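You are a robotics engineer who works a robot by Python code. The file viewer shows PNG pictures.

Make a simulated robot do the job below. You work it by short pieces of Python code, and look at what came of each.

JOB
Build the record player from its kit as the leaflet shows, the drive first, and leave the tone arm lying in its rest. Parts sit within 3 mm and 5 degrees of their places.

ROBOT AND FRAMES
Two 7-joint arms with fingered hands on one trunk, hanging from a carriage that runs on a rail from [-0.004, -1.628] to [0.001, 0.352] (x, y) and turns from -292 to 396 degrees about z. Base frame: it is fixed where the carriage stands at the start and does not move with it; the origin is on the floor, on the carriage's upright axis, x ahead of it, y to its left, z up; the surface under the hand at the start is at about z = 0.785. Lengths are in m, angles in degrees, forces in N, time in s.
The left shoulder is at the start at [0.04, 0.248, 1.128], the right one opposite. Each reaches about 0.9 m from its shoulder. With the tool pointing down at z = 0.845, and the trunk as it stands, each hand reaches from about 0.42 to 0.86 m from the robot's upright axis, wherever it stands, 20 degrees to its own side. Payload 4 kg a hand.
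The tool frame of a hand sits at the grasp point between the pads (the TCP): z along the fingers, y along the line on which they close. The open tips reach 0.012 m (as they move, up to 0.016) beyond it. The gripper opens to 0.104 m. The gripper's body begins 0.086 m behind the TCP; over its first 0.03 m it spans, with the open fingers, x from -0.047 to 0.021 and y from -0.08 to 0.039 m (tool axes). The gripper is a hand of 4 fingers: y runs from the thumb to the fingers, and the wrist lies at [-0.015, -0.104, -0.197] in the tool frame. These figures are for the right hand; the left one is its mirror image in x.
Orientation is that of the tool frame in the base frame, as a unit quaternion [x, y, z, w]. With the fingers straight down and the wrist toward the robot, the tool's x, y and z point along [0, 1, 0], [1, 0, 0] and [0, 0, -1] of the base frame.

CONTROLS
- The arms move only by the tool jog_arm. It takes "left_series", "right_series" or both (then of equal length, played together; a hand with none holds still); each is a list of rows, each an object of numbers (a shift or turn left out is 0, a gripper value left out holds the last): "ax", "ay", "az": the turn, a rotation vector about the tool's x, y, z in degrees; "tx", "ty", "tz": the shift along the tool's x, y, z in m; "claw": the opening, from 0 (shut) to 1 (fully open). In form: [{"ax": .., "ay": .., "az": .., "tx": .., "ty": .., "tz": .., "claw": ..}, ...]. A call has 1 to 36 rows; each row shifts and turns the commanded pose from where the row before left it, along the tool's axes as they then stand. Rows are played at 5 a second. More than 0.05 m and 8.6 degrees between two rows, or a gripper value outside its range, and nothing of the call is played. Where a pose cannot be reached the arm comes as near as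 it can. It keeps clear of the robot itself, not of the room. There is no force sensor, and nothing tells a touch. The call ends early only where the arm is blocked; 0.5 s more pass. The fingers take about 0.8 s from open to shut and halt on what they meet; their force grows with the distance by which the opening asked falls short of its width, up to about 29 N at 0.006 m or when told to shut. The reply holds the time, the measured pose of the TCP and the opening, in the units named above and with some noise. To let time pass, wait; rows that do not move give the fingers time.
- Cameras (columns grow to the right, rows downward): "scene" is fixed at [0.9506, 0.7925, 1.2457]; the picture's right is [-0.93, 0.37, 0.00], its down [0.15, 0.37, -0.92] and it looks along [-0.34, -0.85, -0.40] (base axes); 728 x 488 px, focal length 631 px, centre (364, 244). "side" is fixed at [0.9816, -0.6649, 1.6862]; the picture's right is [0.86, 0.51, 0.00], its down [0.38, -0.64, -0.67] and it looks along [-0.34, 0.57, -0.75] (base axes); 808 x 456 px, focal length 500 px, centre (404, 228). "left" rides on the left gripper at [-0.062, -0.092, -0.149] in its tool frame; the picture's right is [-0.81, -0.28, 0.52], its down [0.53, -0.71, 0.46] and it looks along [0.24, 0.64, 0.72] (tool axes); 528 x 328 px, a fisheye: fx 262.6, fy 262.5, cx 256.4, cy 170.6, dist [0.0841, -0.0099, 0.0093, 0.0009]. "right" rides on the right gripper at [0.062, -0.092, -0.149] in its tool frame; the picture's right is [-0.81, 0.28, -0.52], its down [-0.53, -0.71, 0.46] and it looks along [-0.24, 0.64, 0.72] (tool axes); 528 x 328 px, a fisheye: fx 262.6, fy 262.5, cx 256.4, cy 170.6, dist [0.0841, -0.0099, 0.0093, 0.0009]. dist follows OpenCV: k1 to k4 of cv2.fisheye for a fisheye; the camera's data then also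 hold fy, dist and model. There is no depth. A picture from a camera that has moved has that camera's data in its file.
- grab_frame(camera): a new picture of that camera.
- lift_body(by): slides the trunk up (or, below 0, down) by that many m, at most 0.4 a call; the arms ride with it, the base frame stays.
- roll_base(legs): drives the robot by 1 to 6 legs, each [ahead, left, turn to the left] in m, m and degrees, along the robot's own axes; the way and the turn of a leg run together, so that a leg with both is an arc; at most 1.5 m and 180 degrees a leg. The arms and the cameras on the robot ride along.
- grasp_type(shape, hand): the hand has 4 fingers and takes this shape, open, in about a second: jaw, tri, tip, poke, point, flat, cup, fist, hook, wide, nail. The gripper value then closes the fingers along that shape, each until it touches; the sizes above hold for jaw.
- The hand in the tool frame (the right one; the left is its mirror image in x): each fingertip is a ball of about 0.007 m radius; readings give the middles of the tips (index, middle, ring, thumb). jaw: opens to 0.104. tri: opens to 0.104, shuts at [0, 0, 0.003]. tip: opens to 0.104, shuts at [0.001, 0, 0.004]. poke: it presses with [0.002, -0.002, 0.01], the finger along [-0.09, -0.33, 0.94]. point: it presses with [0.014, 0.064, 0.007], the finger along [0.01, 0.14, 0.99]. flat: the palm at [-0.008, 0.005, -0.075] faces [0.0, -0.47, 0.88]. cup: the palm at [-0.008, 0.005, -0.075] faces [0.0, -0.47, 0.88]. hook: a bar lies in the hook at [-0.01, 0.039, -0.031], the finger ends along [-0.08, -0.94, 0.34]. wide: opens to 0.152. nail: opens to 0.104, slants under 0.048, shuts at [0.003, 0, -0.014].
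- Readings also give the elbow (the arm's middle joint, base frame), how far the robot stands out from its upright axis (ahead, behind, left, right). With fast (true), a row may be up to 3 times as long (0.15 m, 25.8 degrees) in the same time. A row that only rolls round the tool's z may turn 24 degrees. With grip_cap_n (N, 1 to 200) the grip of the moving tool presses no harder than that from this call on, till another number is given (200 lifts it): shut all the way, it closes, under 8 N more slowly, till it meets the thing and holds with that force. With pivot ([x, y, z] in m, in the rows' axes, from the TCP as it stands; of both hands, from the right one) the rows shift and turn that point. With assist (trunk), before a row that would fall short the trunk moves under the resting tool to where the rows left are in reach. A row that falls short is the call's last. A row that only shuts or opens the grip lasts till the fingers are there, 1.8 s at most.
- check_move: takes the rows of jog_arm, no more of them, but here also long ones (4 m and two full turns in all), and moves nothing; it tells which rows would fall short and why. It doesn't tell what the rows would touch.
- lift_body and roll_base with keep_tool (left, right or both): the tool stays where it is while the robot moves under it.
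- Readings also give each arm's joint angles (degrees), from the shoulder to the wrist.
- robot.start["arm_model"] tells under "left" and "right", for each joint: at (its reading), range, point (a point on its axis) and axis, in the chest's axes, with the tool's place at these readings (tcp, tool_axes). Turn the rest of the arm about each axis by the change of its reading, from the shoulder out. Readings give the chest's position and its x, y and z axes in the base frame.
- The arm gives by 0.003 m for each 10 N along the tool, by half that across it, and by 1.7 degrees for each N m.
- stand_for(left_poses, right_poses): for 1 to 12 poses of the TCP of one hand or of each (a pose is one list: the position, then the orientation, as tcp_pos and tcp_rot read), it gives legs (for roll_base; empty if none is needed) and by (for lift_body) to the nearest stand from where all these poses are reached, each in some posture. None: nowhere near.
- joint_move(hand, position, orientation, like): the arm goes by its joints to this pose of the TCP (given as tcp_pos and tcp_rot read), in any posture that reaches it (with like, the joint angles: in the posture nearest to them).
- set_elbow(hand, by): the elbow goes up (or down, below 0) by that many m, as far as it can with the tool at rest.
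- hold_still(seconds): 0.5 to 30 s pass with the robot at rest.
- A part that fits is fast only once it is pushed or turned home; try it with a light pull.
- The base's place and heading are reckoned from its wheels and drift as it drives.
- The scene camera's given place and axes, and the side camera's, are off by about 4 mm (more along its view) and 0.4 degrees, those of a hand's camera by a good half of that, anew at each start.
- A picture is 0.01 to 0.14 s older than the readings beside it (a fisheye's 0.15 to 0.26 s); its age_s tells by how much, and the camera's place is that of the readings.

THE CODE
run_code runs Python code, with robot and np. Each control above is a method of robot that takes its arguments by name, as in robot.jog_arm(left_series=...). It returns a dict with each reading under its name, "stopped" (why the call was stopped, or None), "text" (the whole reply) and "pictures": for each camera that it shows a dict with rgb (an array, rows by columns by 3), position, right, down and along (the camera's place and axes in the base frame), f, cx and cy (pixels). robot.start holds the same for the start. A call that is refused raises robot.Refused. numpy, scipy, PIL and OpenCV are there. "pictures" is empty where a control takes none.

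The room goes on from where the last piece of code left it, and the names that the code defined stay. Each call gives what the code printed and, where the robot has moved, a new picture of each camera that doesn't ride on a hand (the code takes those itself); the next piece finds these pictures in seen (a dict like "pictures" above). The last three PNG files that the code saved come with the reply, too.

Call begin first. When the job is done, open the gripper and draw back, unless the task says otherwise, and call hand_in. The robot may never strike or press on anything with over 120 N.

Request:
begin()

```text
The code runs in /workdir/runs/start0.
clock: 0.0
left_tcp_pos: [0.5317, 0.3494, 1.0781]
left_tcp_rot: [0.707, 0.707, 0.0, 0.0]
left_width: 0.1036
left_shape: jaw
left_fingertips: [[-0.0057, 0.0582, 0.0023], [0.0111, 0.0592, 0.0032], [0.0278, 0.0595, 0.0001], [0.0005, -0.0592, 0.0019]]
left_joint angles: [59.1, 62.3, -28.0, 111.8, 65.1, -96.4, 32.3]
left_elbow: [0.1944, 0.5311, 1.064]
right_tcp_pos: [0.5618, -0.0721, 1.1217]
right_tcp_rot: [0.707, 0.708, 0.0, 0.0]
right_width: 0.1035
right_shape: jaw
right_fingertips: [[0.0067, 0.0587, 0.0024], [-0.0109, 0.0591, 0.0033], [-0.0275, 0.0595, 0.0001], [0.0004, -0.0593, 0.0017]]
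right_joint angles: [113.9, 32.8, -89.1, 99.1, -101.9, 85.6, -113.3]
right_elbow: [0.3033, -0.3986, 1.2464]
trunk travel left (down, up): [-0.25, 0.513]
robot x, y, heading: [0.0012, -0.0002, 0.3]
stands out: [0.638, 0.094, 0.61, 0.463]
chest position: [0.0007, -0.0002, 1.1284]
chest axes: [[1.0, 0.0, 0.0], [0.0, 1.0, 0.0], [0.0, 0.0, 1.0]]
at 0 s; pictures: scene, side
```

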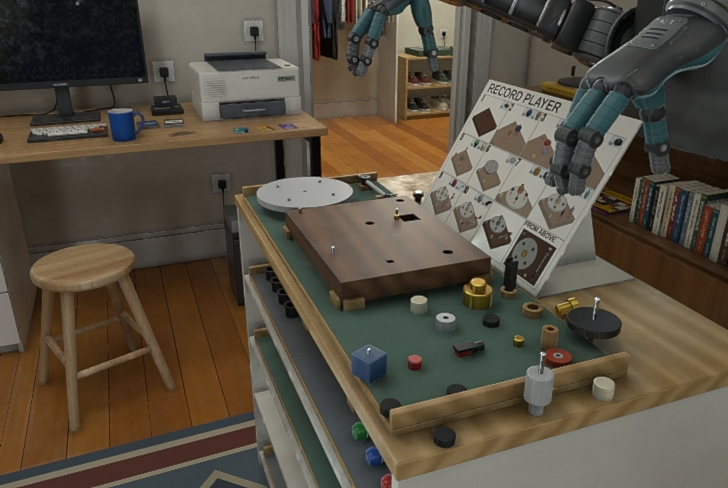

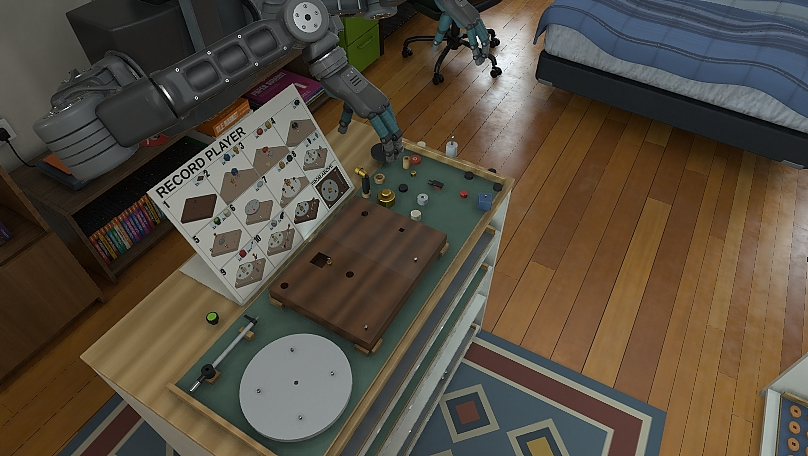

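```python
from PIL import Image
import cv2, os
print(os.getcwd())
for k,v in robot.start.items():
    if k not in('pictures','text'): print(k,v)
for c in ['left','right','scene','side']:
    r=robot.grab_frame(camera=c)
    p=r['pictures'][c]
    print(c,{k:v for k,v in p.items() if k!='rgb'})
    im=Image.fromarray(p['rgb'])
    if c in('left','right'): im.resize((im.width*2,im.height*2),Image.LANCZOS).save(c+'.png')
p=robot.start['pictures']['scene']['rgb']
Image.fromarray(p[70:310,410:660]).resize((1250,1200),Image.LANCZOS).save('leaf.png')
```

```text
/workdir/runs/start0
stopped None
clock 0.0
left_tcp_pos [0.5317, 0.3494, 1.0781]
left_tcp_rot [0.707, 0.707, 0.0, 0.0]
left_width 0.1036
left_shape jaw
left_fingertips [[-0.0057, 0.0582, 0.0023], [0.0111, 0.0592, 0.0032], [0.0278, 0.0595, 0.0001], [0.0005, -0.0592, 0.0019]]
left_joint angles [59.1, 62.3, -28.0, 111.8, 65.1, -96.4, 32.3]
left_elbow [0.1944, 0.5311, 1.064]
right_tcp_pos [0.5618, -0.0721, 1.1217]
right_tcp_rot [0.707, 0.708, 0.0, 0.0]
right_width 0.1035
right_shape jaw
right_fingertips [[0.0067, 0.0587, 0.0024], [-0.0109, 0.0591, 0.0033], [-0.0275, 0.0595, 0.0001], [0.0004, -0.0593, 0.0017]]
right_joint angles [113.9, 32.8, -89.1, 99.1, -101.9, 85.6, -113.3]
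right_elbow [0.3033, -0.3986, 1.2464]
trunk travel left (down, up) [-0.25, 0.513]
robot x, y, heading [0.0012, -0.0002, 0.3]
stands out [0.638, 0.094, 0.61, 0.463]
chest position [0.0007, -0.0002, 1.1284]
chest axes [[1.0, 0.0, 0.0], [0.0, 1.0, 0.0], [0.0, 0.0, 1.0]]
arm_model {'left': {'at': [59.15, 62.3, -28.03, 111.78, 65.08, -96.36, 32.34], 'range': [[-66.0, 170.0], [-23.0, 147.0], [-147.0, 147.0], [2.0, 144.0], [-164.0, 164.0], [-115.0, 115.0], [-172.0, 172.0]], 'point': [[0.04, 0.1765, 0.0], [0.04, 0.2483, 0.0], [0.0788, 0.3345, -0.0232], [0.1944, 0.5289, -0.0606], [0.283, 0.4919, 0.0056], [0.4274, 0.3649, 0.1476], [0.4604, 0.3648, 0.1037]], 'axis': [[0.0, -1.0, 0.0], [0.5129, 0.0, 0.8585], [-0.399, -0.8854, 0.2384], [0.4299, -0.4103, -0.8043], [-0.6041, 0.5314, -0.5939], [-0.4274, -0.845, -0.3213], [-0.6015, 0.0006, 0.7988]], 'slides': [False, False, False, False, False, False, False], 'tcp': [0.5317, 0.3497, -0.0497], 'tool_axes': [[0.0001, 1.0, -0.0006], [1.0, -0.0001, -0.0003], [-0.0003, -0.0006, -1.0]]}, 'right': {'at': [113.89, 32.77, -89.12, 99.1, -101.88, 85.63, -113.29], 'range': [[-66.0, 170.0], [-23.0, 147.0], [-147.0, 147.0], [2.0, 144.0], [-164.0, 164.0], [-115.0, 115.0], [-172.0, 172.0]], 'point': [[0.04, -0.1765, 0.0], [0.04, -0.2483, 0.0], [0.1148, -0.301, 0.0332], [0.3045, -0.398, 0.1177], [0.3708, -0.3074, 0.149], [0.457, -0.0885, 0.1912], [0.4901, -0.0885, 0.1473]], 'axis': [[0.0, -1.0, 0.0], [0.405, 0.0, -0.9143], [0.7688, -0.5412, 0.3406], [-0.4126, -0.0129, 0.9108], [0.3608, 0.9158, 0.1765], [-0.7335, 0.3955, -0.5527], [0.6018, 0.0, -0.7987]], 'slides': [False, False, False, False, False, False, False], 'tcp': [0.5615, -0.0734, -0.006], 'tool_axes': [[0.0001, 1.0, 0.0001], [1.0, -0.0001, 0.0], [0.0, 0.0001, -1.0]]}}
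left {'position': array([0.4397, 0.286 , 1.2262]), 'right': array([-0.2757, -0.8105, -0.5168]), 'down': array([-0.7133,  0.533 , -0.4553]), 'along': array([ 0.6445,  0.243 , -0.725 ]), 'f': 262.6, 'cx': 256.4, 'cy': 170.6, 'fy': 262.5, 'dist': array([ 0.0841, -0.0099,  0.0093,  0.0009]), 'model': 'fisheye', 'age_s': 0.16}
right {'position': array([ 0.4709, -0.0106,  1.2711]), 'right': array([ 0.2737, -0.8113,  0.5166]), 'down': array([-0.7132, -0.5315, -0.4569]), 'along': array([ 0.6453, -0.2434, -0.724 ]), 'f': 262.6, 'cx': 256.4, 'cy': 170.6, 'fy': 262.5, 'dist': array([ 0.0841, -0.0099,  0.0093,  0.0009]), 'model': 'fisheye', 'age_s': 0.227}
scene {'position': array([0.9506, 0.7925, 1.2457]), 'right': array([-0.9294,  0.369 ,  0.    ]), 'down': array([ 0.1473,  0.371 , -0.9169]), 'along': array([-0.3384, -0.8522, -0.3991]), 'f': 630.7, 'cx': 364.0, 'cy': 244.0, 'age_s': 0.029}
side {'position': array([ 0.9816, -0.6649,  1.6862]), 'right': array([0.8602, 0.5099, 0.    ]), 'down': array([ 0.38  , -0.6411, -0.6668]), 'along': array([-0.34  ,  0.5736, -0.7452]), 'f': 500.0, 'cx': 404.0, 'cy': 228.0, 'age_s': 0.017}
at 0 s; pictures: left.png, right.png, leaf.png
```

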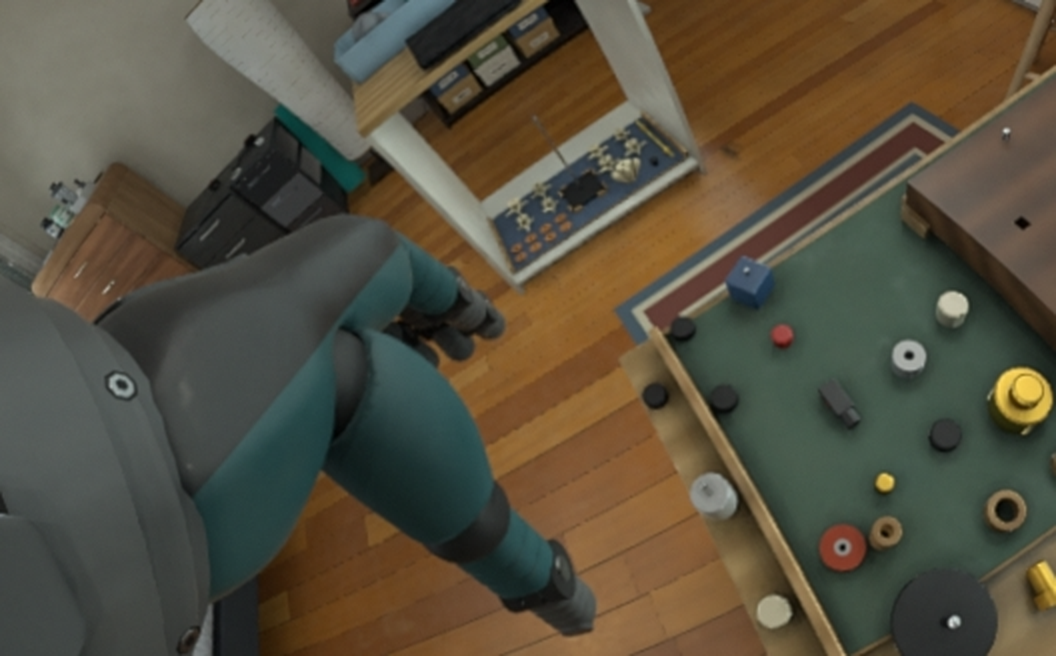

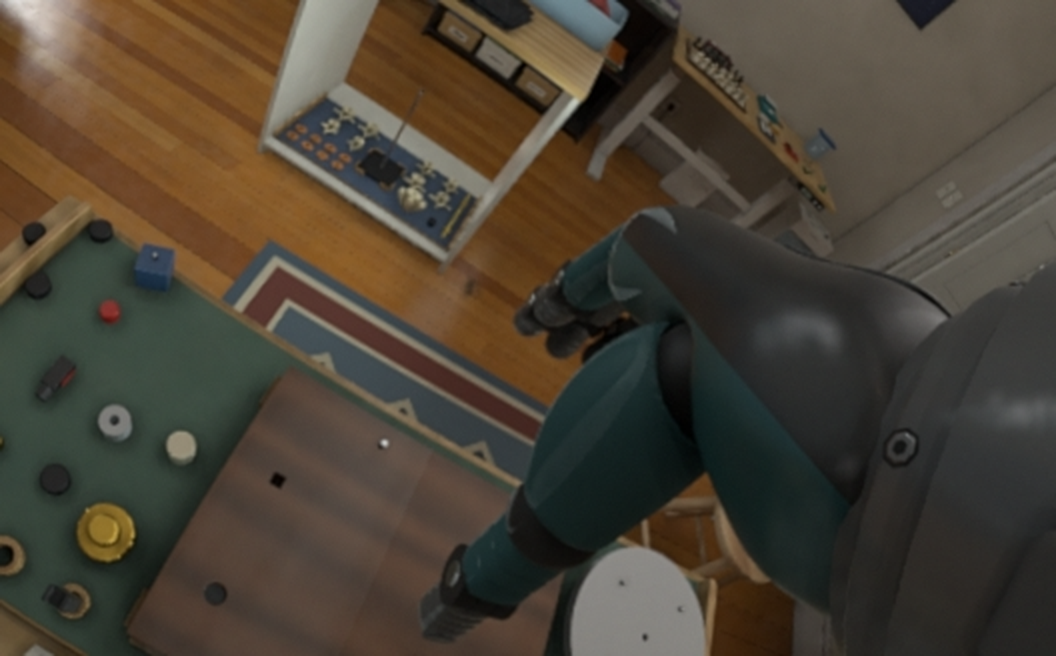

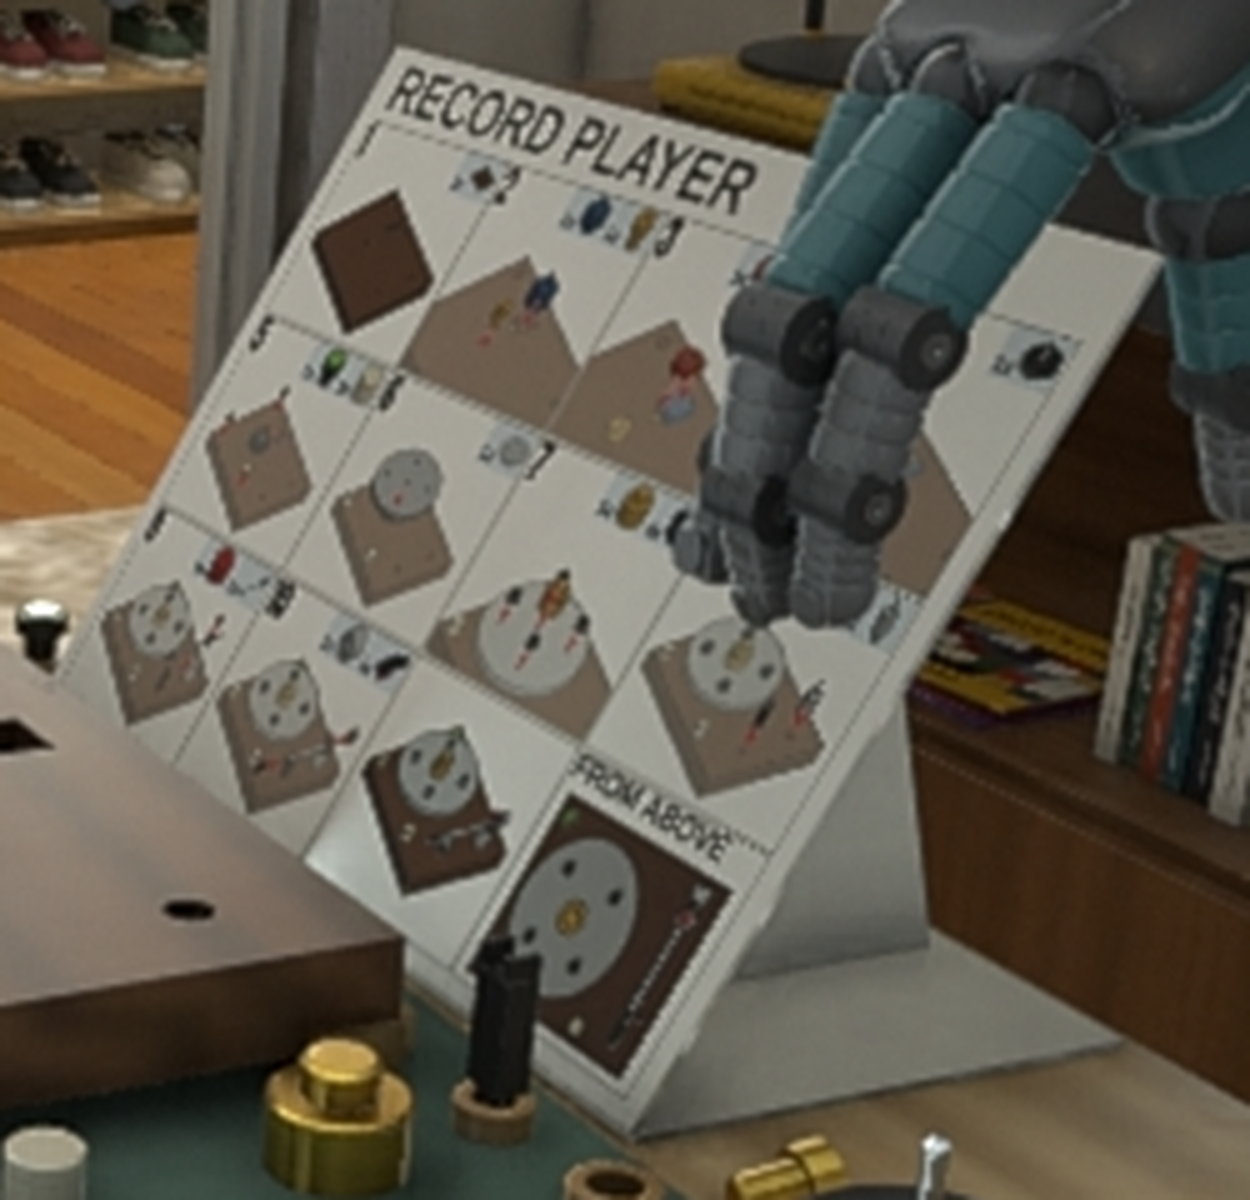

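```python
lib = r'''
import numpy as np, cv2
from PIL import Image, ImageDraw
from scipy.spatial.transform import Rotation as Rot, Slerp
np.set_printoptions(precision=4,suppress=True,linewidth=160)
def camR(p):
    R=np.stack([p['right'],p['down'],p['along']],1).astype(float)
    u,s,vt=np.linalg.svd(R); return u@vt
def ray(p,uv):
    u,v=uv
    x=(u-p['cx'])/p['f']; y=(v-p['cy'])/p.get('fy',p['f'])
    if p.get('model')=='fisheye':
        td=np.hypot(x,y); k=p['dist']; t=td
        for _ in range(20):
            t2=t*t
            f=t*(1+k[0]*t2+k[1]*t2**2+k[2]*t2**3+k[3]*t2**4)-td
            df=1+3*k[0]*t2+5*k[1]*t2**2+7*k[2]*t2**3+9*k[3]*t2**4
            t-=f/df
        s=np.sin(t)/td if td>1e-9 else 1
        d=np.array([x*s,y*s,np.cos(t)])
    else:
        d=np.array([x,y,1.]); d/=np.linalg.norm(d)
    return camR(p)@d
def proj(p,P):
    P=np.asarray(P,float)
    c=(P-p['position'])@camR(p)
    if p.get('model')=='fisheye':
        r=np.hypot(c[...,0],c[...,1]); t=np.arctan2(r,c[...,2]); k=p['dist']; t2=t*t
        td=t*(1+k[0]*t2+k[1]*t2**2+k[2]*t2**3+k[3]*t2**4)
        s=td/np.maximum(r,1e-12)
        return np.stack([p['cx']+p['f']*c[...,0]*s,p['cy']+p['fy']*c[...,1]*s],-1)
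    return np.stack([p['cx']+p['f']*c[...,0]/c[...,2],p['cy']+p['f']*c[...,1]/c[...,2]],-1)
def onz(p,uv,z):
    d=ray(p,uv); return p['position']+d*(z-p['position'][2])/d[2]
def tri(*obs):
    A=np.zeros((3,3)); b=np.zeros(3)
    for p,uv in obs:
        d=ray(p,uv); M=np.eye(3)-np.outer(d,d); A+=M; b+=M@p['position']
    X=np.linalg.solve(A,b)
    return X,[round(float(np.linalg.norm(proj(p,X)-uv)),2) for p,uv in obs]
def crop(p,box,s,name=None,grid=0,gamma=1.0):
    a=p['rgb'] if isinstance(p,dict) else p
    x0,y0,x1,y1=[int(v) for v in box]
    if gamma!=1: a=(255*(a/255.)**gamma).astype(np.uint8)
    im=Image.fromarray(a).crop((x0,y0,x1,y1)).resize((int((x1-x0)*s),int((y1-y0)*s)),Image.BICUBIC)
    if grid:
        d=ImageDraw.Draw(im)
        for x in range((x0//grid+1)*grid,x1,grid):
            X=(x-x0+.5)*s; d.line([X,0,X,8],fill=(255,255,0)); d.text((X+2,8),str(x),fill=(255,255,0))
            for y in range((y0//grid+1)*grid,y1,grid):
                Y=(y-y0+.5)*s; d.point([X,Y],fill=(255,255,0)); d.line([X-2,Y,X+2,Y],fill=(255,255,0)); d.line([X,Y-2,X,Y+2],fill=(255,255,0))
        for y in range((y0//grid+1)*grid,y1,grid):
            Y=(y-y0+.5)*s; d.line([0,Y,8,Y],fill=(255,255,0)); d.text((10,Y-5),str(y),fill=(255,255,0))
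    if name: im.save(name)
    return im
def warp(p,O,ex,ey,w,h,res,gamma=1.0):
    # picture of plane: O top-left, ex right, ey down
    nx,ny=int(round(w/res)),int(round(h/res))
    gx,gy=np.meshgrid((np.arange(nx)+.5)*res,(np.arange(ny)+.5)*res)
    P=np.asarray(O)+gx[...,None]*np.asarray(ex)+gy[...,None]*np.asarray(ey)
    uv=proj(p,P).astype(np.float32)
    a=p['rgb']
    if gamma!=1: a=(255*(a/255.)**gamma).astype(np.uint8)
    return cv2.remap(a,uv[...,0],uv[...,1],cv2.INTER_CUBIC)
'''
open('lib.py','w').write(lib); exec(lib)
S0=robot.start['pictures']['scene']; D0=robot.start['pictures']['side']
crop(D0,(140,75,370,315),5,'a.png',grid=20)
crop(D0,(340,120,530,250),7,'b.png',grid=20)
crop(S0,(330,240,650,460),4,'c.png',grid=20)
```

```text
at 0 s; pictures: a.png, b.png, c.png
```

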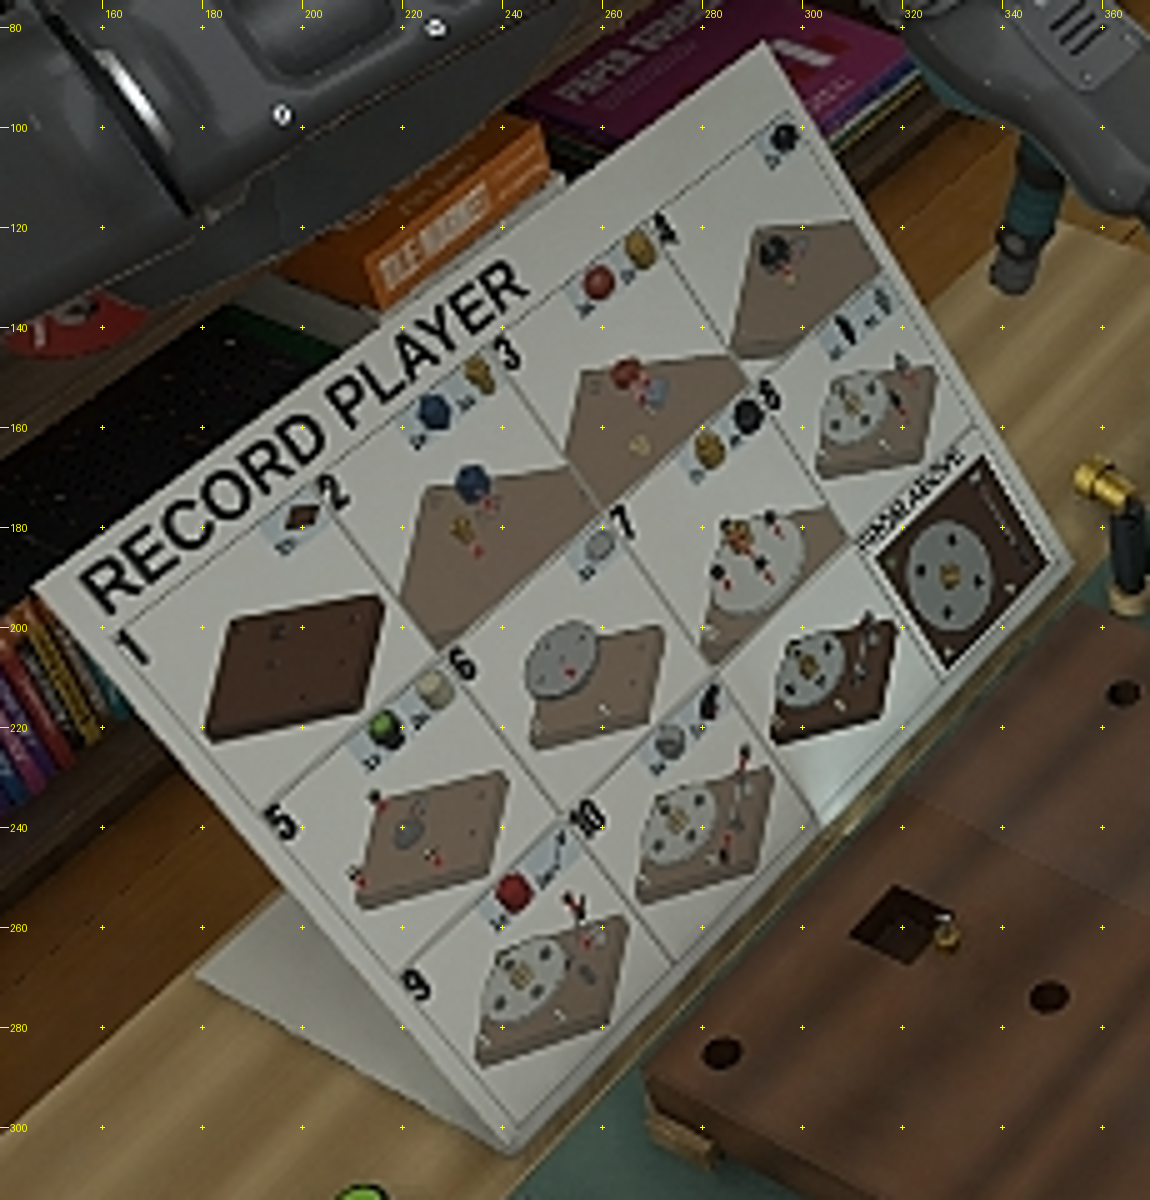

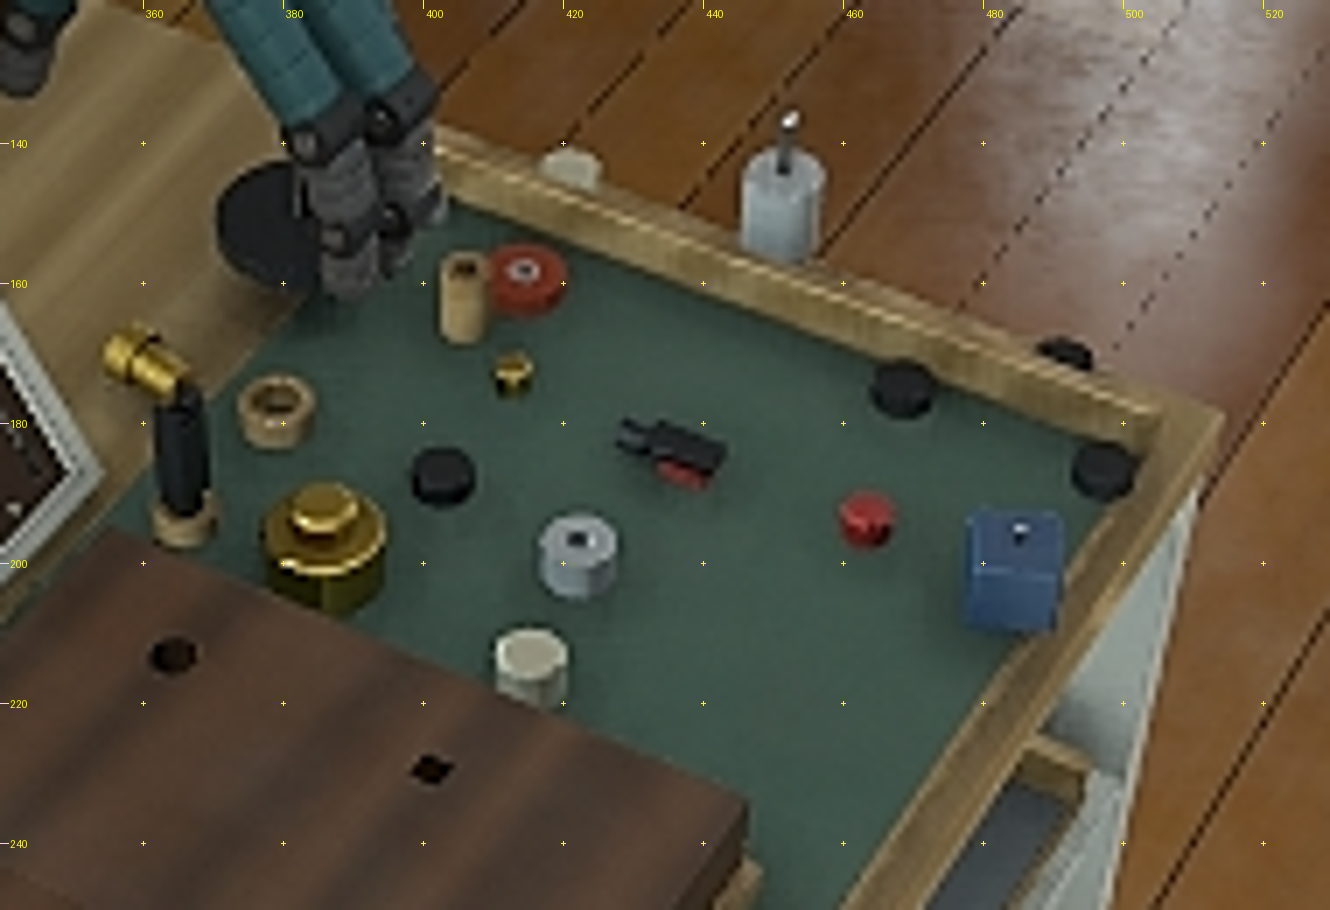

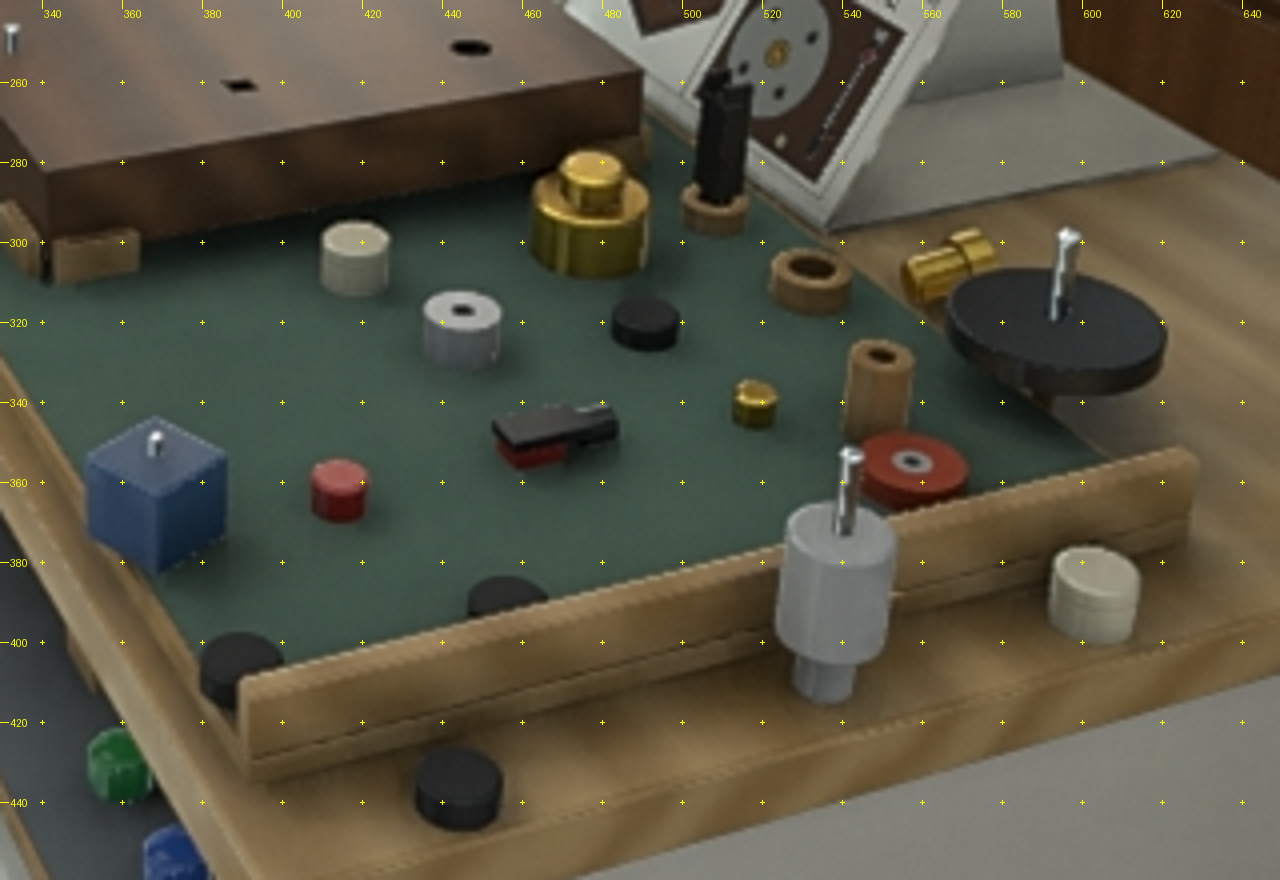

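```python
def a2(x,y): return (140+x/5-.5,75+y/5-.5)
def l2(x,y): return (410+x/5-.5,70+y/5-.5)
def b2(x,y): return (340+x/7-.5,120+y/7-.5)
def c2(x,y): return (330+x/4-.5,240+y/4-.5)
LTL,e=tri((S0,l2(397,45)),(D0,a2(33,587))); print('leaf TL',LTL,e)
LTR,e=tri((S0,l2(1160,260)),(D0,a2(765,42))); print('leaf TR',LTR,e)
LBR,e=tri((S0,l2(632,1135)),(D0,a2(1072,562))); print('leaf BR',LBR,e)
for n,s,d in [('motor pin',c2(156,437),b2(1020,528)),('redcap',c2(340,474),b2(868,510)),('cw',c2(463,311),b2(578,540)),('knob',c2(355,238),b2(531,652)),('clamp',c2(592,165),b2(325,502)),('pulley',c2(755,391),b2(513,365)),('idler',c2(912,461),b2(525,270)),('pillar',c2(851,455),b2(790,120)),('sqhole',c2(239,86),b2(432,768)),('hole',c2(471,47),b2(174,655)),('plcorner',c2(47,172),b2(748,800)),('plcorner2',c2(642,70),b2(105,528)),('pad',c2(645,314),b2(443,468)),('ring',c2(812,267),b2(277,398)),('tube',c2(881,355),b2(466,268)),('knob2',c2(1096,570),b2(571,168))]:
    print(n,*tri((S0,s),(D0,d)))
crop(D0,(160,230,460,456),4,'a.png',grid=20)
crop(S0,(230,160,500,320),5,'b.png',grid=20)
```

```text
leaf TL [ 0.2299 -0.3342  1.0413] [0.43, 0.47]
leaf TR [0.233  0.0884 1.042 ] [0.56, 0.34]
leaf BR [0.3834 0.0881 0.7815] [0.66, 0.39]
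motor pin [0.7057 0.1923 0.8259] [0.59, 0.29]
redcap [0.6462 0.1975 0.8011] [0.31, 0.15]
cw [0.565  0.1274 0.8043] [0.37, 0.2]
knob [0.5785 0.0695 0.8062] [0.09, 0.06]
clamp [0.4876 0.0808 0.8243] [0.05, 0.03]
pulley [0.4955 0.2015 0.7991] [0.47, 0.23]
idler [0.4713 0.253  0.7976] [0.66, 0.31]
pillar [0.5494 0.3171 0.8582] [0.95, 0.39]
sqhole [ 0.5884 -0.0142  0.8324] [0.06, 0.04]
hole [ 0.4872 -0.0143  0.832 ] [0.19, 0.13]
plcorner [0.6826 0.0268 0.832 ] [0.59, 0.37]
plcorner2 [0.432  0.0256 0.8299] [0.18, 0.11]
pad [0.5002 0.1417 0.7969] [0.31, 0.17]
ring [0.4291 0.1396 0.8001] [0.36, 0.2]
tube [0.4628 0.2221 0.8174] [0.68, 0.33]
knob2 [0.4549 0.3188 0.7958] [0.74, 0.31]
at 0 s; pictures: a.png, b.png
```

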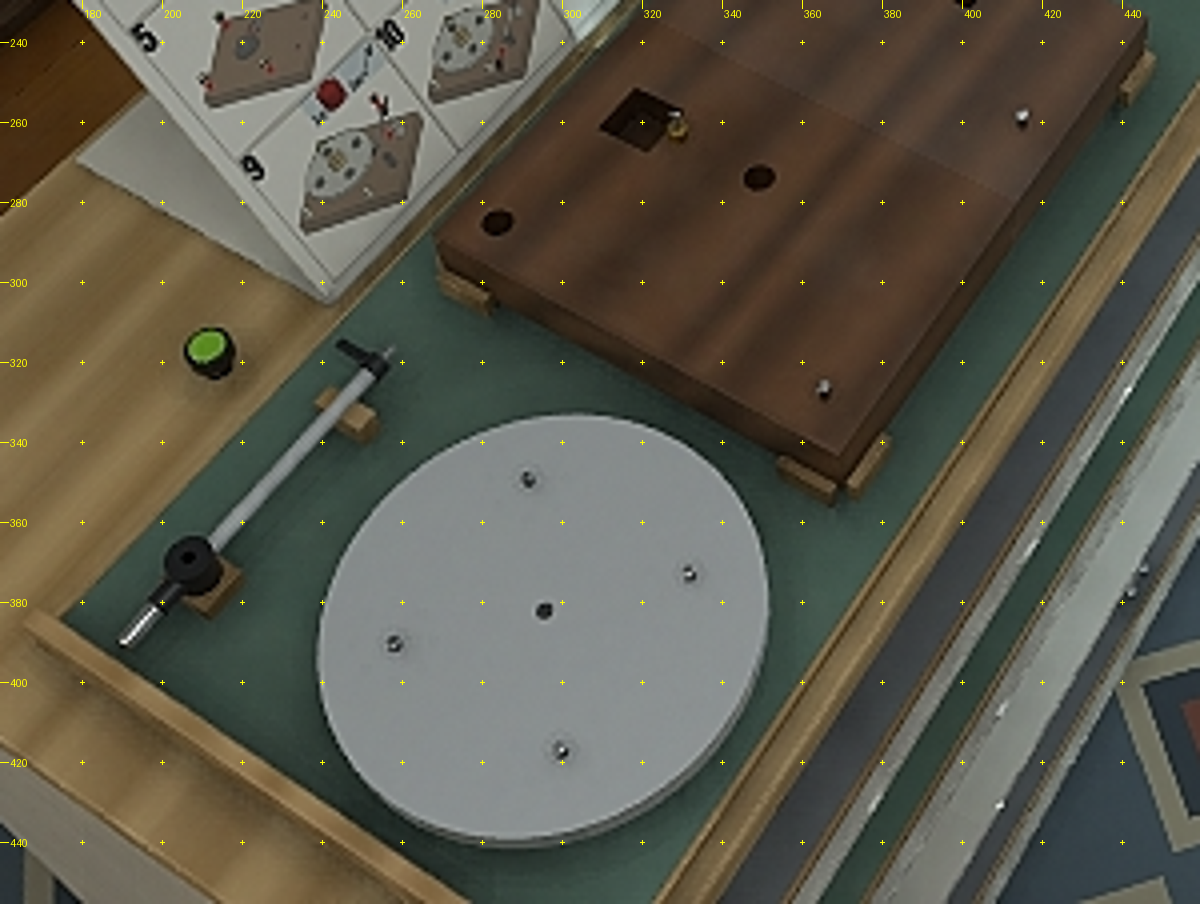

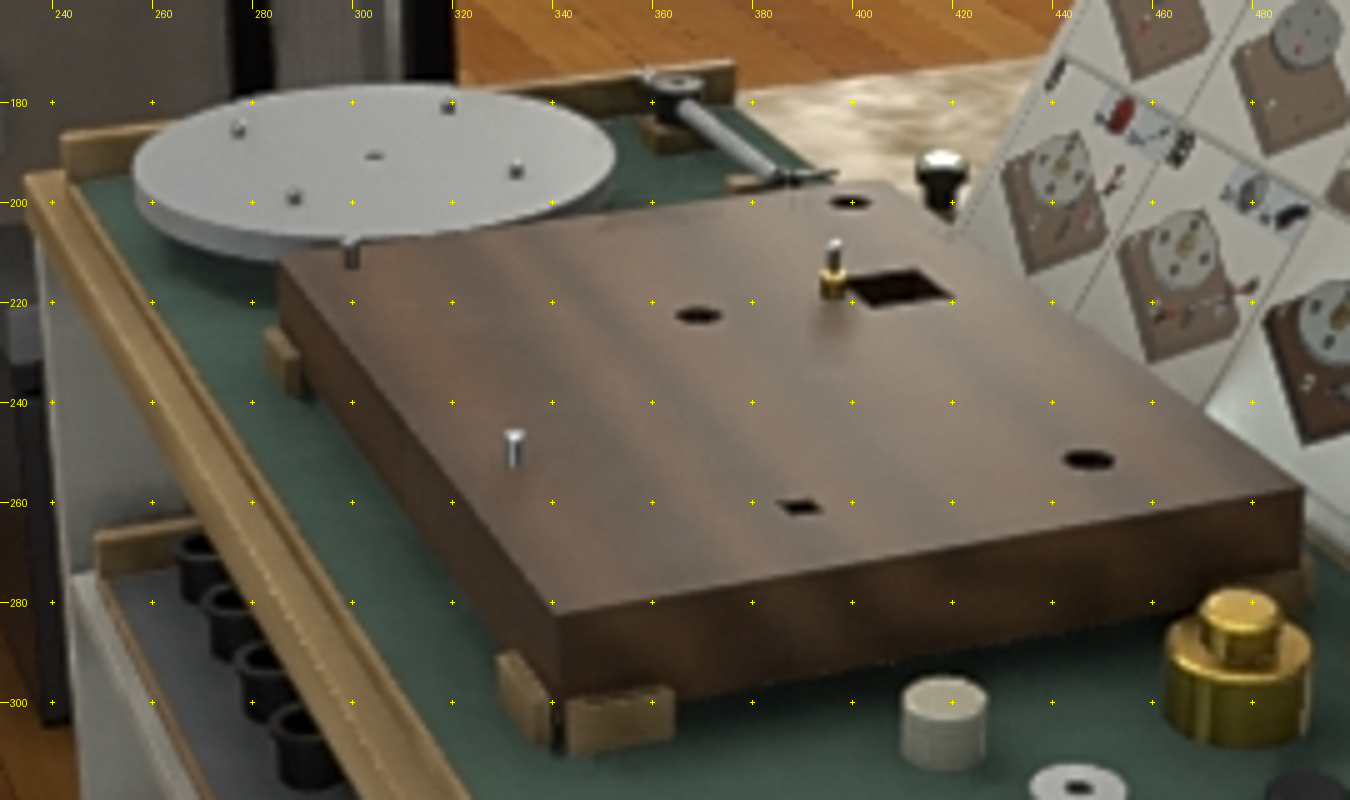

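```python
lib2 = r'''
ST={}
CMD={}
def upd(r):
    for k,v in r.items():
        if k not in('pictures','text'): ST[k]=v
    return r
def pose(h): return np.array(ST[h+'_tcp_pos'],float),Rot.from_quat(ST[h+'_tcp_rot']).as_matrix()
def sync(h): CMD[h]=pose(h)
RD=np.array([[0,1,0],[1,0,0],[0,0,-1.]]).T
def Rz(a): return Rot.from_euler('z',a,degrees=True).as_matrix()
def Rx(a): return Rot.from_euler('x',a,degrees=True).as_matrix()
def Ry(a): return Rot.from_euler('y',a,degrees=True).as_matrix()
def down(yaw=0): return Rz(yaw)@RD
def rv(R): return Rot.from_matrix(R).as_rotvec(degrees=True)
def mkrows(T0,ways,lin=0.03,ang=7):
    rows=[]; p,R=T0
    for w in ways:
        p1=np.array(w[0],float); R1=R if w[1] is None else w[1]
        l=w[2] if len(w)>2 else lin
        a=rv(R.T@R1); n=max(1,int(np.ceil(max(np.linalg.norm(p1-p)/l,np.linalg.norm(a)/ang)-1e-6)))
        dp=(p1-p)/n; dR=Rot.from_rotvec(a/n,degrees=True).as_matrix()
        for i in range(n):
            t=R.T@dp
            rows.append(dict(tx=float(t[0]),ty=float(t[1]),tz=float(t[2]),ax=float(a[0]/n),ay=float(a[1]/n),az=float(a[2]/n)))
            R=R@dR
        p=p1; R=R1
    return rows,(p,R)
def rep(h):
    p,R=pose(h); cp,cR=CMD[h]
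    print(h,'p',p,'err mm',np.round((p-cp)*1000,1),'rot',np.round(rv(R@cR.T),1),'w',ST[h+'_width'],'elb',ST[h+'_elbow'],'J',ST[h+'_joint angles'],'chz',ST['chest position'][2])
def path(h,ways,lin=0.03,ang=7,claw=None,quiet=False,**kw):
    rows,T=mkrows(CMD[h],ways,lin,ang)
    if claw is not None: rows[0]['claw']=claw
    for i in range(0,len(rows),36):
        r=upd(robot.jog_arm(**{h+'_series':rows[i:i+36]},**kw))
        if r['stopped']:
            print('STOPPED',r['stopped']); print(r['text']); CMD[h]=T; rep(h); sync(h); raise RuntimeError('stopped')
    CMD[h]=T
    if not quiet: rep(h)
    return r
def go(h,p,R=None,**kw): return path(h,[(p,R)],**kw)
def rel(h,d,**kw): return path(h,[(CMD[h][0]+np.array(d),None)],**kw)
def chk(h,ways):
    rows,T=mkrows(CMD[h],ways,4,179)
    r=robot.check_move(**{h+'_series':rows}); print(r['text']); return r
def grip(h,c,n=1,**kw):
    r=upd(robot.jog_arm(**{h+'_series':[{'claw':float(c)}]+[{}]*(n-1)},**kw)); 
    print(h,'width',ST[h+'_width'],'tips',ST[h+'_fingertips'],r['stopped']); return r
def shape(h,s):
    r=upd(robot.grasp_type(shape=s,hand=h)); print(h,s,ST[h+'_width'],ST[h+'_fingertips'],r['stopped'])
PICS=[]
def snap(c,name=None,s=2):
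    r=upd(robot.grab_frame(camera=c)); p=dict(r['pictures'][c]); p['cam']=c; p['id']=len(PICS)
    p['st']={k:v for k,v in ST.items() if k!='arm_model'}
    PICS.append(p)
    if name: crop(p,(0,0,p['rgb'].shape[1],p['rgb'].shape[0]),s,name,grid=40)
    return p
AM=robot.start['arm_model']
def fk(h,q,chest=None):
    m=AM[h]; R=np.eye(3); t=np.zeros(3); pts=[]
    for i in range(7):
        a=np.array(m['axis'][i]); a=a/np.linalg.norm(a); pt=np.array(m['point'][i])
        pts.append(R@pt+t)
        Ri=Rot.from_rotvec(a*np.radians(q[i]-m['at'][i])).as_matrix()
        t=t+R@(pt-Ri@pt); R=R@Ri
    p=R@np.array(m['tcp'])+t; Rt=R@np.array(m['tool_axes']).T
    if chest is None: chest=(np.array(ST['chest position']),np.array(ST['chest axes']).T)
    c,C=chest
    return c+C@p,C@Rt,np.array(pts)@C.T+c
'''
open('lib2.py','w').write(lib2); exec(lib2)
upd(robot.start)
r=upd(robot.lift_body(by=0.12)); print(r['text'])
for h in('left','right'):
    sync(h); print(fk(h,ST[h+'_joint angles']))
```

```text
clock: 2.0
left_tcp_pos: [0.5316, 0.3498, 1.1964]
left_tcp_rot: [0.707, 0.707, 0.0, 0.0]
left_width: 0.1036
left_shape: jaw
left_fingertips: [[-0.0057, 0.0582, 0.0023], [0.0111, 0.0592, 0.0032], [0.0278, 0.0595, 0.0001], [0.0005, -0.0592, 0.0019]]
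left_joint angles: [58.9, 62.3, -27.9, 111.9, 65.0, -96.3, 32.4]
left_elbow: [0.1932, 0.5287, 1.1866]
right_tcp_pos: [0.5611, -0.0742, 1.2412]
right_tcp_rot: [0.707, 0.708, 0.0, 0.0]
right_width: 0.1035
right_shape: jaw
right_fingertips: [[0.0067, 0.0587, 0.0024], [-0.0109, 0.0591, 0.0033], [-0.0275, 0.0595, 0.0001], [0.0004, -0.0593, 0.0017]]
right_joint angles: [113.8, 32.8, -89.1, 99.1, -102.0, 85.6, -113.3]
right_elbow: [0.3053, -0.3973, 1.3646]
trunk travel left (down, up): [-0.37, 0.393]
robot x, y, heading: [0.0012, -0.0002, 0.3]
stands out: [0.638, 0.094, 0.61, 0.464]
chest position: [-0.0001, 0.0007, 1.2474]
chest axes: [[1.0, 0.0, -0.0001], [0.0, 1.0, 0.0], [0.0001, 0.0, 1.0]]
(array([0.5315, 0.3501, 1.1967]), array([[-0.0001,  1.    , -0.0003],
       [ 1.    ,  0.0001, -0.0008],
       [-0.0008, -0.0003, -1.    ]]), array([[0.0399, 0.1772, 1.2474],
       [0.0399, 0.249 , 1.2474],
       [0.0786, 0.3352, 1.224 ],
       [0.194 , 0.5296, 1.1862],
       [0.2827, 0.4925, 1.2522],
       [0.4271, 0.3654, 1.394 ],
       [0.4601, 0.3653, 1.3501]]))
(array([ 0.5619, -0.073 ,  1.2409]), array([[ 0.0004,  1.    ,  0.0006],
       [ 1.    , -0.0004,  0.0001],
       [ 0.0001,  0.0006, -1.    ]]), array([[ 0.0399, -0.1758,  1.2474],
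       [ 0.0399, -0.2476,  1.2474],
       [ 0.1147, -0.3003,  1.2805],
       [ 0.3045, -0.3975,  1.3646],
       [ 0.3709, -0.3069,  1.3959],
       [ 0.4572, -0.088 ,  1.4381],
       [ 0.4904, -0.0881,  1.3942]]))
at 2 s; pictures: scene, side
```

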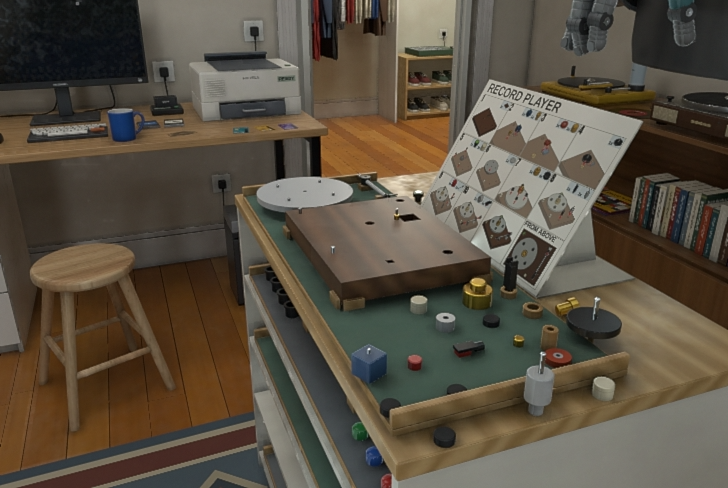

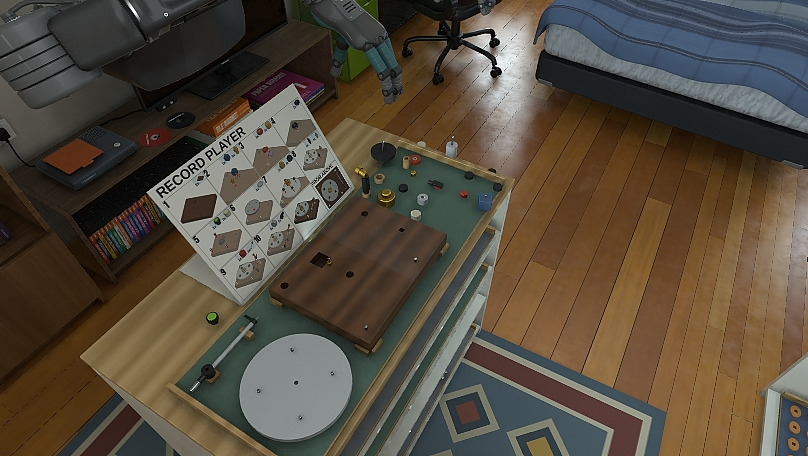

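```python
A=[]
for i in range(12):
    p=snap('right'); A.append(np.r_[ST['right_tcp_pos'],ST['right_tcp_rot'],p['position'],p['along'],ST['right_joint angles'][:3],ST['clock']])
A=np.array(A); print(A[:6]); print(A.mean(0)); print(A.std(0))
print(robot.grab_frame(camera='right')['text'])
for yaw in(90,120,150):
    chk('right',[([0.5,-0.2,1.1],down(yaw/2)),([0.47,-0.2,0.95],down(yaw))])
```

```text
[[  0.5611  -0.0742   1.2412   0.707    0.708    0.       0.       0.4701  -0.0128   1.3888   0.6442  -0.2439  -0.7249 113.8     32.8    -89.1      2.    ]
 [  0.5611  -0.0742   1.2412   0.707    0.708    0.       0.       0.4701  -0.0128   1.3888   0.6442  -0.2439  -0.7249 113.8     32.8    -89.1      2.    ]
 [  0.5611  -0.0742   1.2412   0.707    0.708    0.       0.       0.4701  -0.0128   1.3888   0.6442  -0.2439  -0.7249 113.8     32.8    -89.1      2.    ]
 [  0.5611  -0.0742   1.2412   0.707    0.708    0.       0.       0.4701  -0.0128   1.3888   0.6442  -0.2439  -0.7249 113.8     32.8    -89.1      2.    ]
 [  0.5611  -0.0742   1.2412   0.707    0.708    0.       0.       0.4701  -0.0128   1.3888   0.6442  -0.2439  -0.7249 113.8     32.8    -89.1      2.    ]
 [  0.5611  -0.0742   1.2412   0.707    0.708    0.       0.       0.4701  -0.0128   1.3888   0.6442  -0.2439  -0.7249 113.8     32.8    -89.1      2.    ]]
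[  0.5611  -0.0742   1.2412   0.707    0.708    0.       0.       0.4701  -0.0128   1.3888   0.6442  -0.2439  -0.7249 113.8     32.8    -89.1      2.    ]
[0. 0. 0. 0. 0. 0. 0. 0. 0. 0. 0. 0. 0. 0. 0. 0. 0.]
taken
right hand would fall short: row 2 (row 2: joint 7 at its end (1 is at the shoulder); short by 0.152 m and 46.0 degrees; another posture of the arm reaches the last pose; with assist the robot looks for a place from which the rows are in reach)
right fingertips at the last pose, as now bent (base frame): [[0.464, -0.141, 0.948], [0.481, -0.14, 0.947], [0.498, -0.14, 0.951], [0.47, -0.258, 0.949]]
right hand would fall short: row 1, 2 (row 1: joint 7 at its end (1 is at the shoulder); short by 0.043 m and 14.0 degrees; another posture of the arm reaches the last pose; with assist the robot looks for a place from which the rows are in reach)
right fingertips at the last pose, as now bent (base frame): [[0.436, -0.152, 0.948], [0.45, -0.142, 0.947], [0.465, -0.134, 0.951], [0.5, -0.25, 0.949]]
right hand would fall short: row 1, 2 (row 1: joint 7 at its end (1 is at the shoulder); short by 0.071 m and 27.0 degrees; another posture of the arm reaches the last pose; with assist the robot looks for a place from which the rows are in reach)
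right fingertips at the last pose, as now bent (base frame): [[0.417, -0.175, 0.948], [0.425, -0.16, 0.947], [0.433, -0.145, 0.951], [0.521, -0.229, 0.949]]
at 2 s; pictures: scene, side
```

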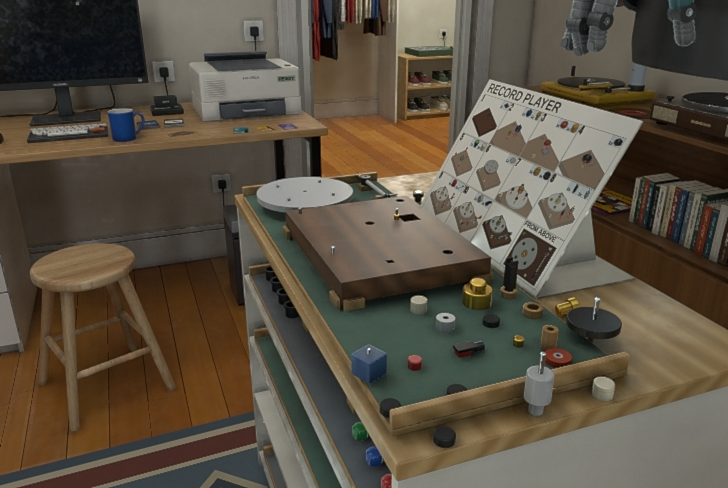

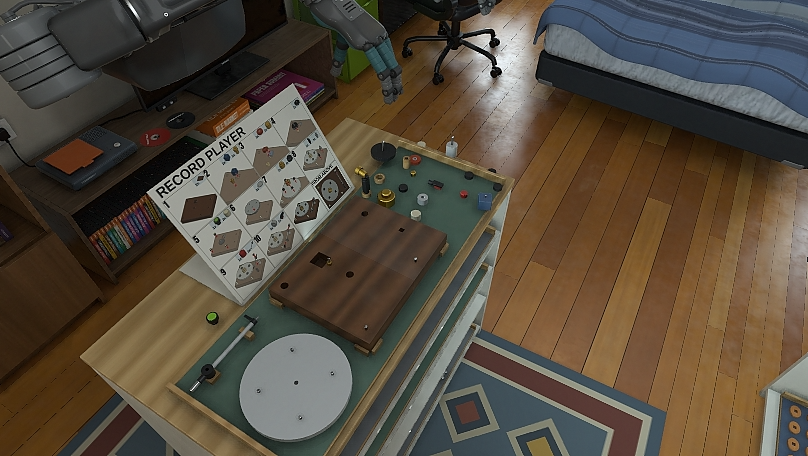

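```python
lib3=r'''
from scipy.optimize import least_squares
def ik(h,p,R,q0,chest=None,wreg=0.002,welb=0.0,elbz=None):
    lo,hi=np.array(AM[h]['range']).T
    q0=np.clip(np.array(q0,float),lo+3.1,hi-3.1)
    def f(q):
        pp,RR,pts=fk(h,q,chest)
        e=[(pp-p)*100,rv(RR@R.T)*0.3,(q-q0)*wreg]
        if elbz is not None: e.append([(pts[3][2]-elbz)*welb])
        return np.concatenate(e)
    s=least_squares(f,q0,bounds=(lo+3,hi-3))
    pp,RR,pts=fk(h,s.x,chest)
    return s.x,np.linalg.norm(pp-p),np.linalg.norm(rv(RR@R.T)),pts
def segd(a,b,c,d,n=25):
    A=a+np.linspace(0,1,n)[:,None]*(b-a); B=c+np.linspace(0,1,60)[:,None]*(d-c)
    return np.min(np.linalg.norm(A[:,None]-B[None],axis=2))
LF_O=np.array([0.231,-0.334,1.042]); LF_X=np.array([0.006,1,0]); LF_X/=np.linalg.norm(LF_X); LF_Y=np.array([0.150,0,-0.260]); LF_Y/=np.linalg.norm(LF_Y)
def leafd(P):
    P=np.atleast_2d(P)-LF_O
    u=np.clip(P@LF_X,0,0.423); v=np.clip(P@LF_Y,0,0.3)
    return np.linalg.norm(P-u[:,None]*LF_X-v[:,None]*LF_Y,axis=1).min()
def armclear(h,q=None,chest=None):
    if q is None: q=ST[h+'_joint angles']
    p,R,pts=fk(h,q,chest); s=np.linspace(0,1,20)[:,None]
    sx=1 if h=='right' else -1
    cam=p+R@np.array([0.062*sx,-0.092,-0.149])
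    return dict(upper=round(leafd(pts[1]+s*(pts[3]-pts[1])),3),fore=round(leafd(pts[3]+s*(pts[5]-pts[3])),3),hand=round(leafd(pts[5]+s*(p-pts[5])),3),cam=round(leafd(cam),3))
'''
open('lib3.py','w').write(lib3); exec(lib3)
print(fk('right',[59,62,-28,112,65,-96,32])[:2])
print(fk('right',[59,62,28,112,-65,-96,-32])[:2])
print(fk('right',[59,62,-28,112,-65,96,32])[:2])
qa=[113.8, 32.8, -89.1, 99.1, -102.0, 85.6, -113.3]; qb=[113.8, 32.8, -89.1, 99.1, 78.0, -85.6, 66.7]
for q in (qa,qb):
  for yaw in(-30,0,45,90,120,150):
    s=ik('right',np.array([0.5,-0.2,0.92]),down(yaw),q); print(yaw,np.round(s[0]),round(s[1],4),round(s[2],1),s[3][3],armclear('right',s[0]))
```

```text
(array([ 0.5326, -0.3453,  1.1973]), array([[-0.0136,  0.9999,  0.0054],
       [ 0.9999,  0.0136,  0.0003],
       [ 0.0002,  0.0054, -1.    ]]))
(array([ 0.0246, -0.6909,  1.5028]), array([[ 0.7085, -0.1515, -0.6892],
       [-0.5688, -0.7007, -0.4307],
       [-0.4177,  0.6972, -0.5826]]))
(array([ 0.4737, -0.2259,  1.2225]), array([[ 0.3509, -0.7249,  0.5928],
       [-0.7372,  0.1765,  0.6522],
       [-0.5774, -0.6659, -0.4725]]))
-30 [  87.   49. -109.  119. -138.   84.  -69.] 0.0 0.0 [ 0.2758 -0.4716  1.2266] {'upper': np.float64(0.204), 'fore': np.float64(0.169), 'hand': np.float64(0.171), 'cam': np.float64(0.203)}
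0 [  87.   58. -109.  122. -142.   62.  -99.] 0.0 0.0 [ 0.2337 -0.5088  1.2268] {'upper': np.float64(0.219), 'fore': np.float64(0.155), 'hand': np.float64(0.171), 'cam': np.float64(0.166)}
45 [  88.   64. -108.  114. -107.   35. -169.] 0.0 0.0 [ 0.2071 -0.5269  1.2311] {'upper': np.float64(0.23), 'fore': np.float64(0.173), 'hand': np.float64(0.171), 'cam': np.float64(0.152)}
90 [ 114.   51. -144.  118. -125.   14. -169.] 0.0296 25.7 [ 0.2496 -0.4884  1.3126] {'upper': np.float64(0.255), 'fore': np.float64(0.178), 'hand': np.float64(0.156), 'cam': np.float64(0.104)}
120 [  94.   34. -144.   63. -161.  -76. -138.] 0.0396 35.6 [ 0.3209 -0.4125  1.2409] {'upper': np.float64(0.203), 'fore': np.float64(0.221), 'hand': np.float64(0.191), 'cam': np.float64(0.206)}
150 [  76.   14. -144.   17. -161. -112. -143.] 0.0536 41.8 [ 0.3443 -0.3083  1.1479] {'upper': np.float64(0.136), 'fore': np.float64(0.155), 'hand': np.float64(0.207), 'cam': np.float64(0.268)}
-30 [  87.   49. -109.  119.   42.  -84.  111.] 0.0 0.0 [ 0.2758 -0.4716  1.2266] {'upper': np.float64(0.204), 'fore': np.float64(0.169), 'hand': np.float64(0.171), 'cam': np.float64(0.203)}
0 [  87.   58. -109.  122.   38.  -62.   81.] 0.0 0.0 [ 0.2338 -0.5088  1.2268] {'upper': np.float64(0.219), 'fore': np.float64(0.155), 'hand': np.float64(0.171), 'cam': np.float64(0.166)}
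45 [  88.   64. -108.  114.   73.  -35.   11.] 0.0 0.0 [ 0.2071 -0.5269  1.2311] {'upper': np.float64(0.23), 'fore': np.float64(0.173), 'hand': np.float64(0.171), 'cam': np.float64(0.152)}
90 [ 67.  57. -81.  97. 109. -60. -61.] 0.0 0.0 [ 0.229  -0.5028  1.1743] {'upper': np.float64(0.189), 'fore': np.float64(0.179), 'hand': np.float64(0.171), 'cam': np.float64(0.193)}
120 [ 66.  47. -75.  84. 111. -83. -88.] 0.0 0.0 [ 0.2651 -0.4643  1.155 ] {'upper': np.float64(0.158), 'fore': np.float64(0.169), 'hand': np.float64(0.171), 'cam': np.float64(0.24)}
150 [  69.   38.  -77.   75.  108. -100. -112.] 0.0 0.0 [ 0.299  -0.4225  1.1551] {'upper': np.float64(0.143), 'fore': np.float64(0.159), 'hand': np.float64(0.171), 'cam': np.float64(0.288)}
at 2 s; pictures: none, as the robot has not moved
```

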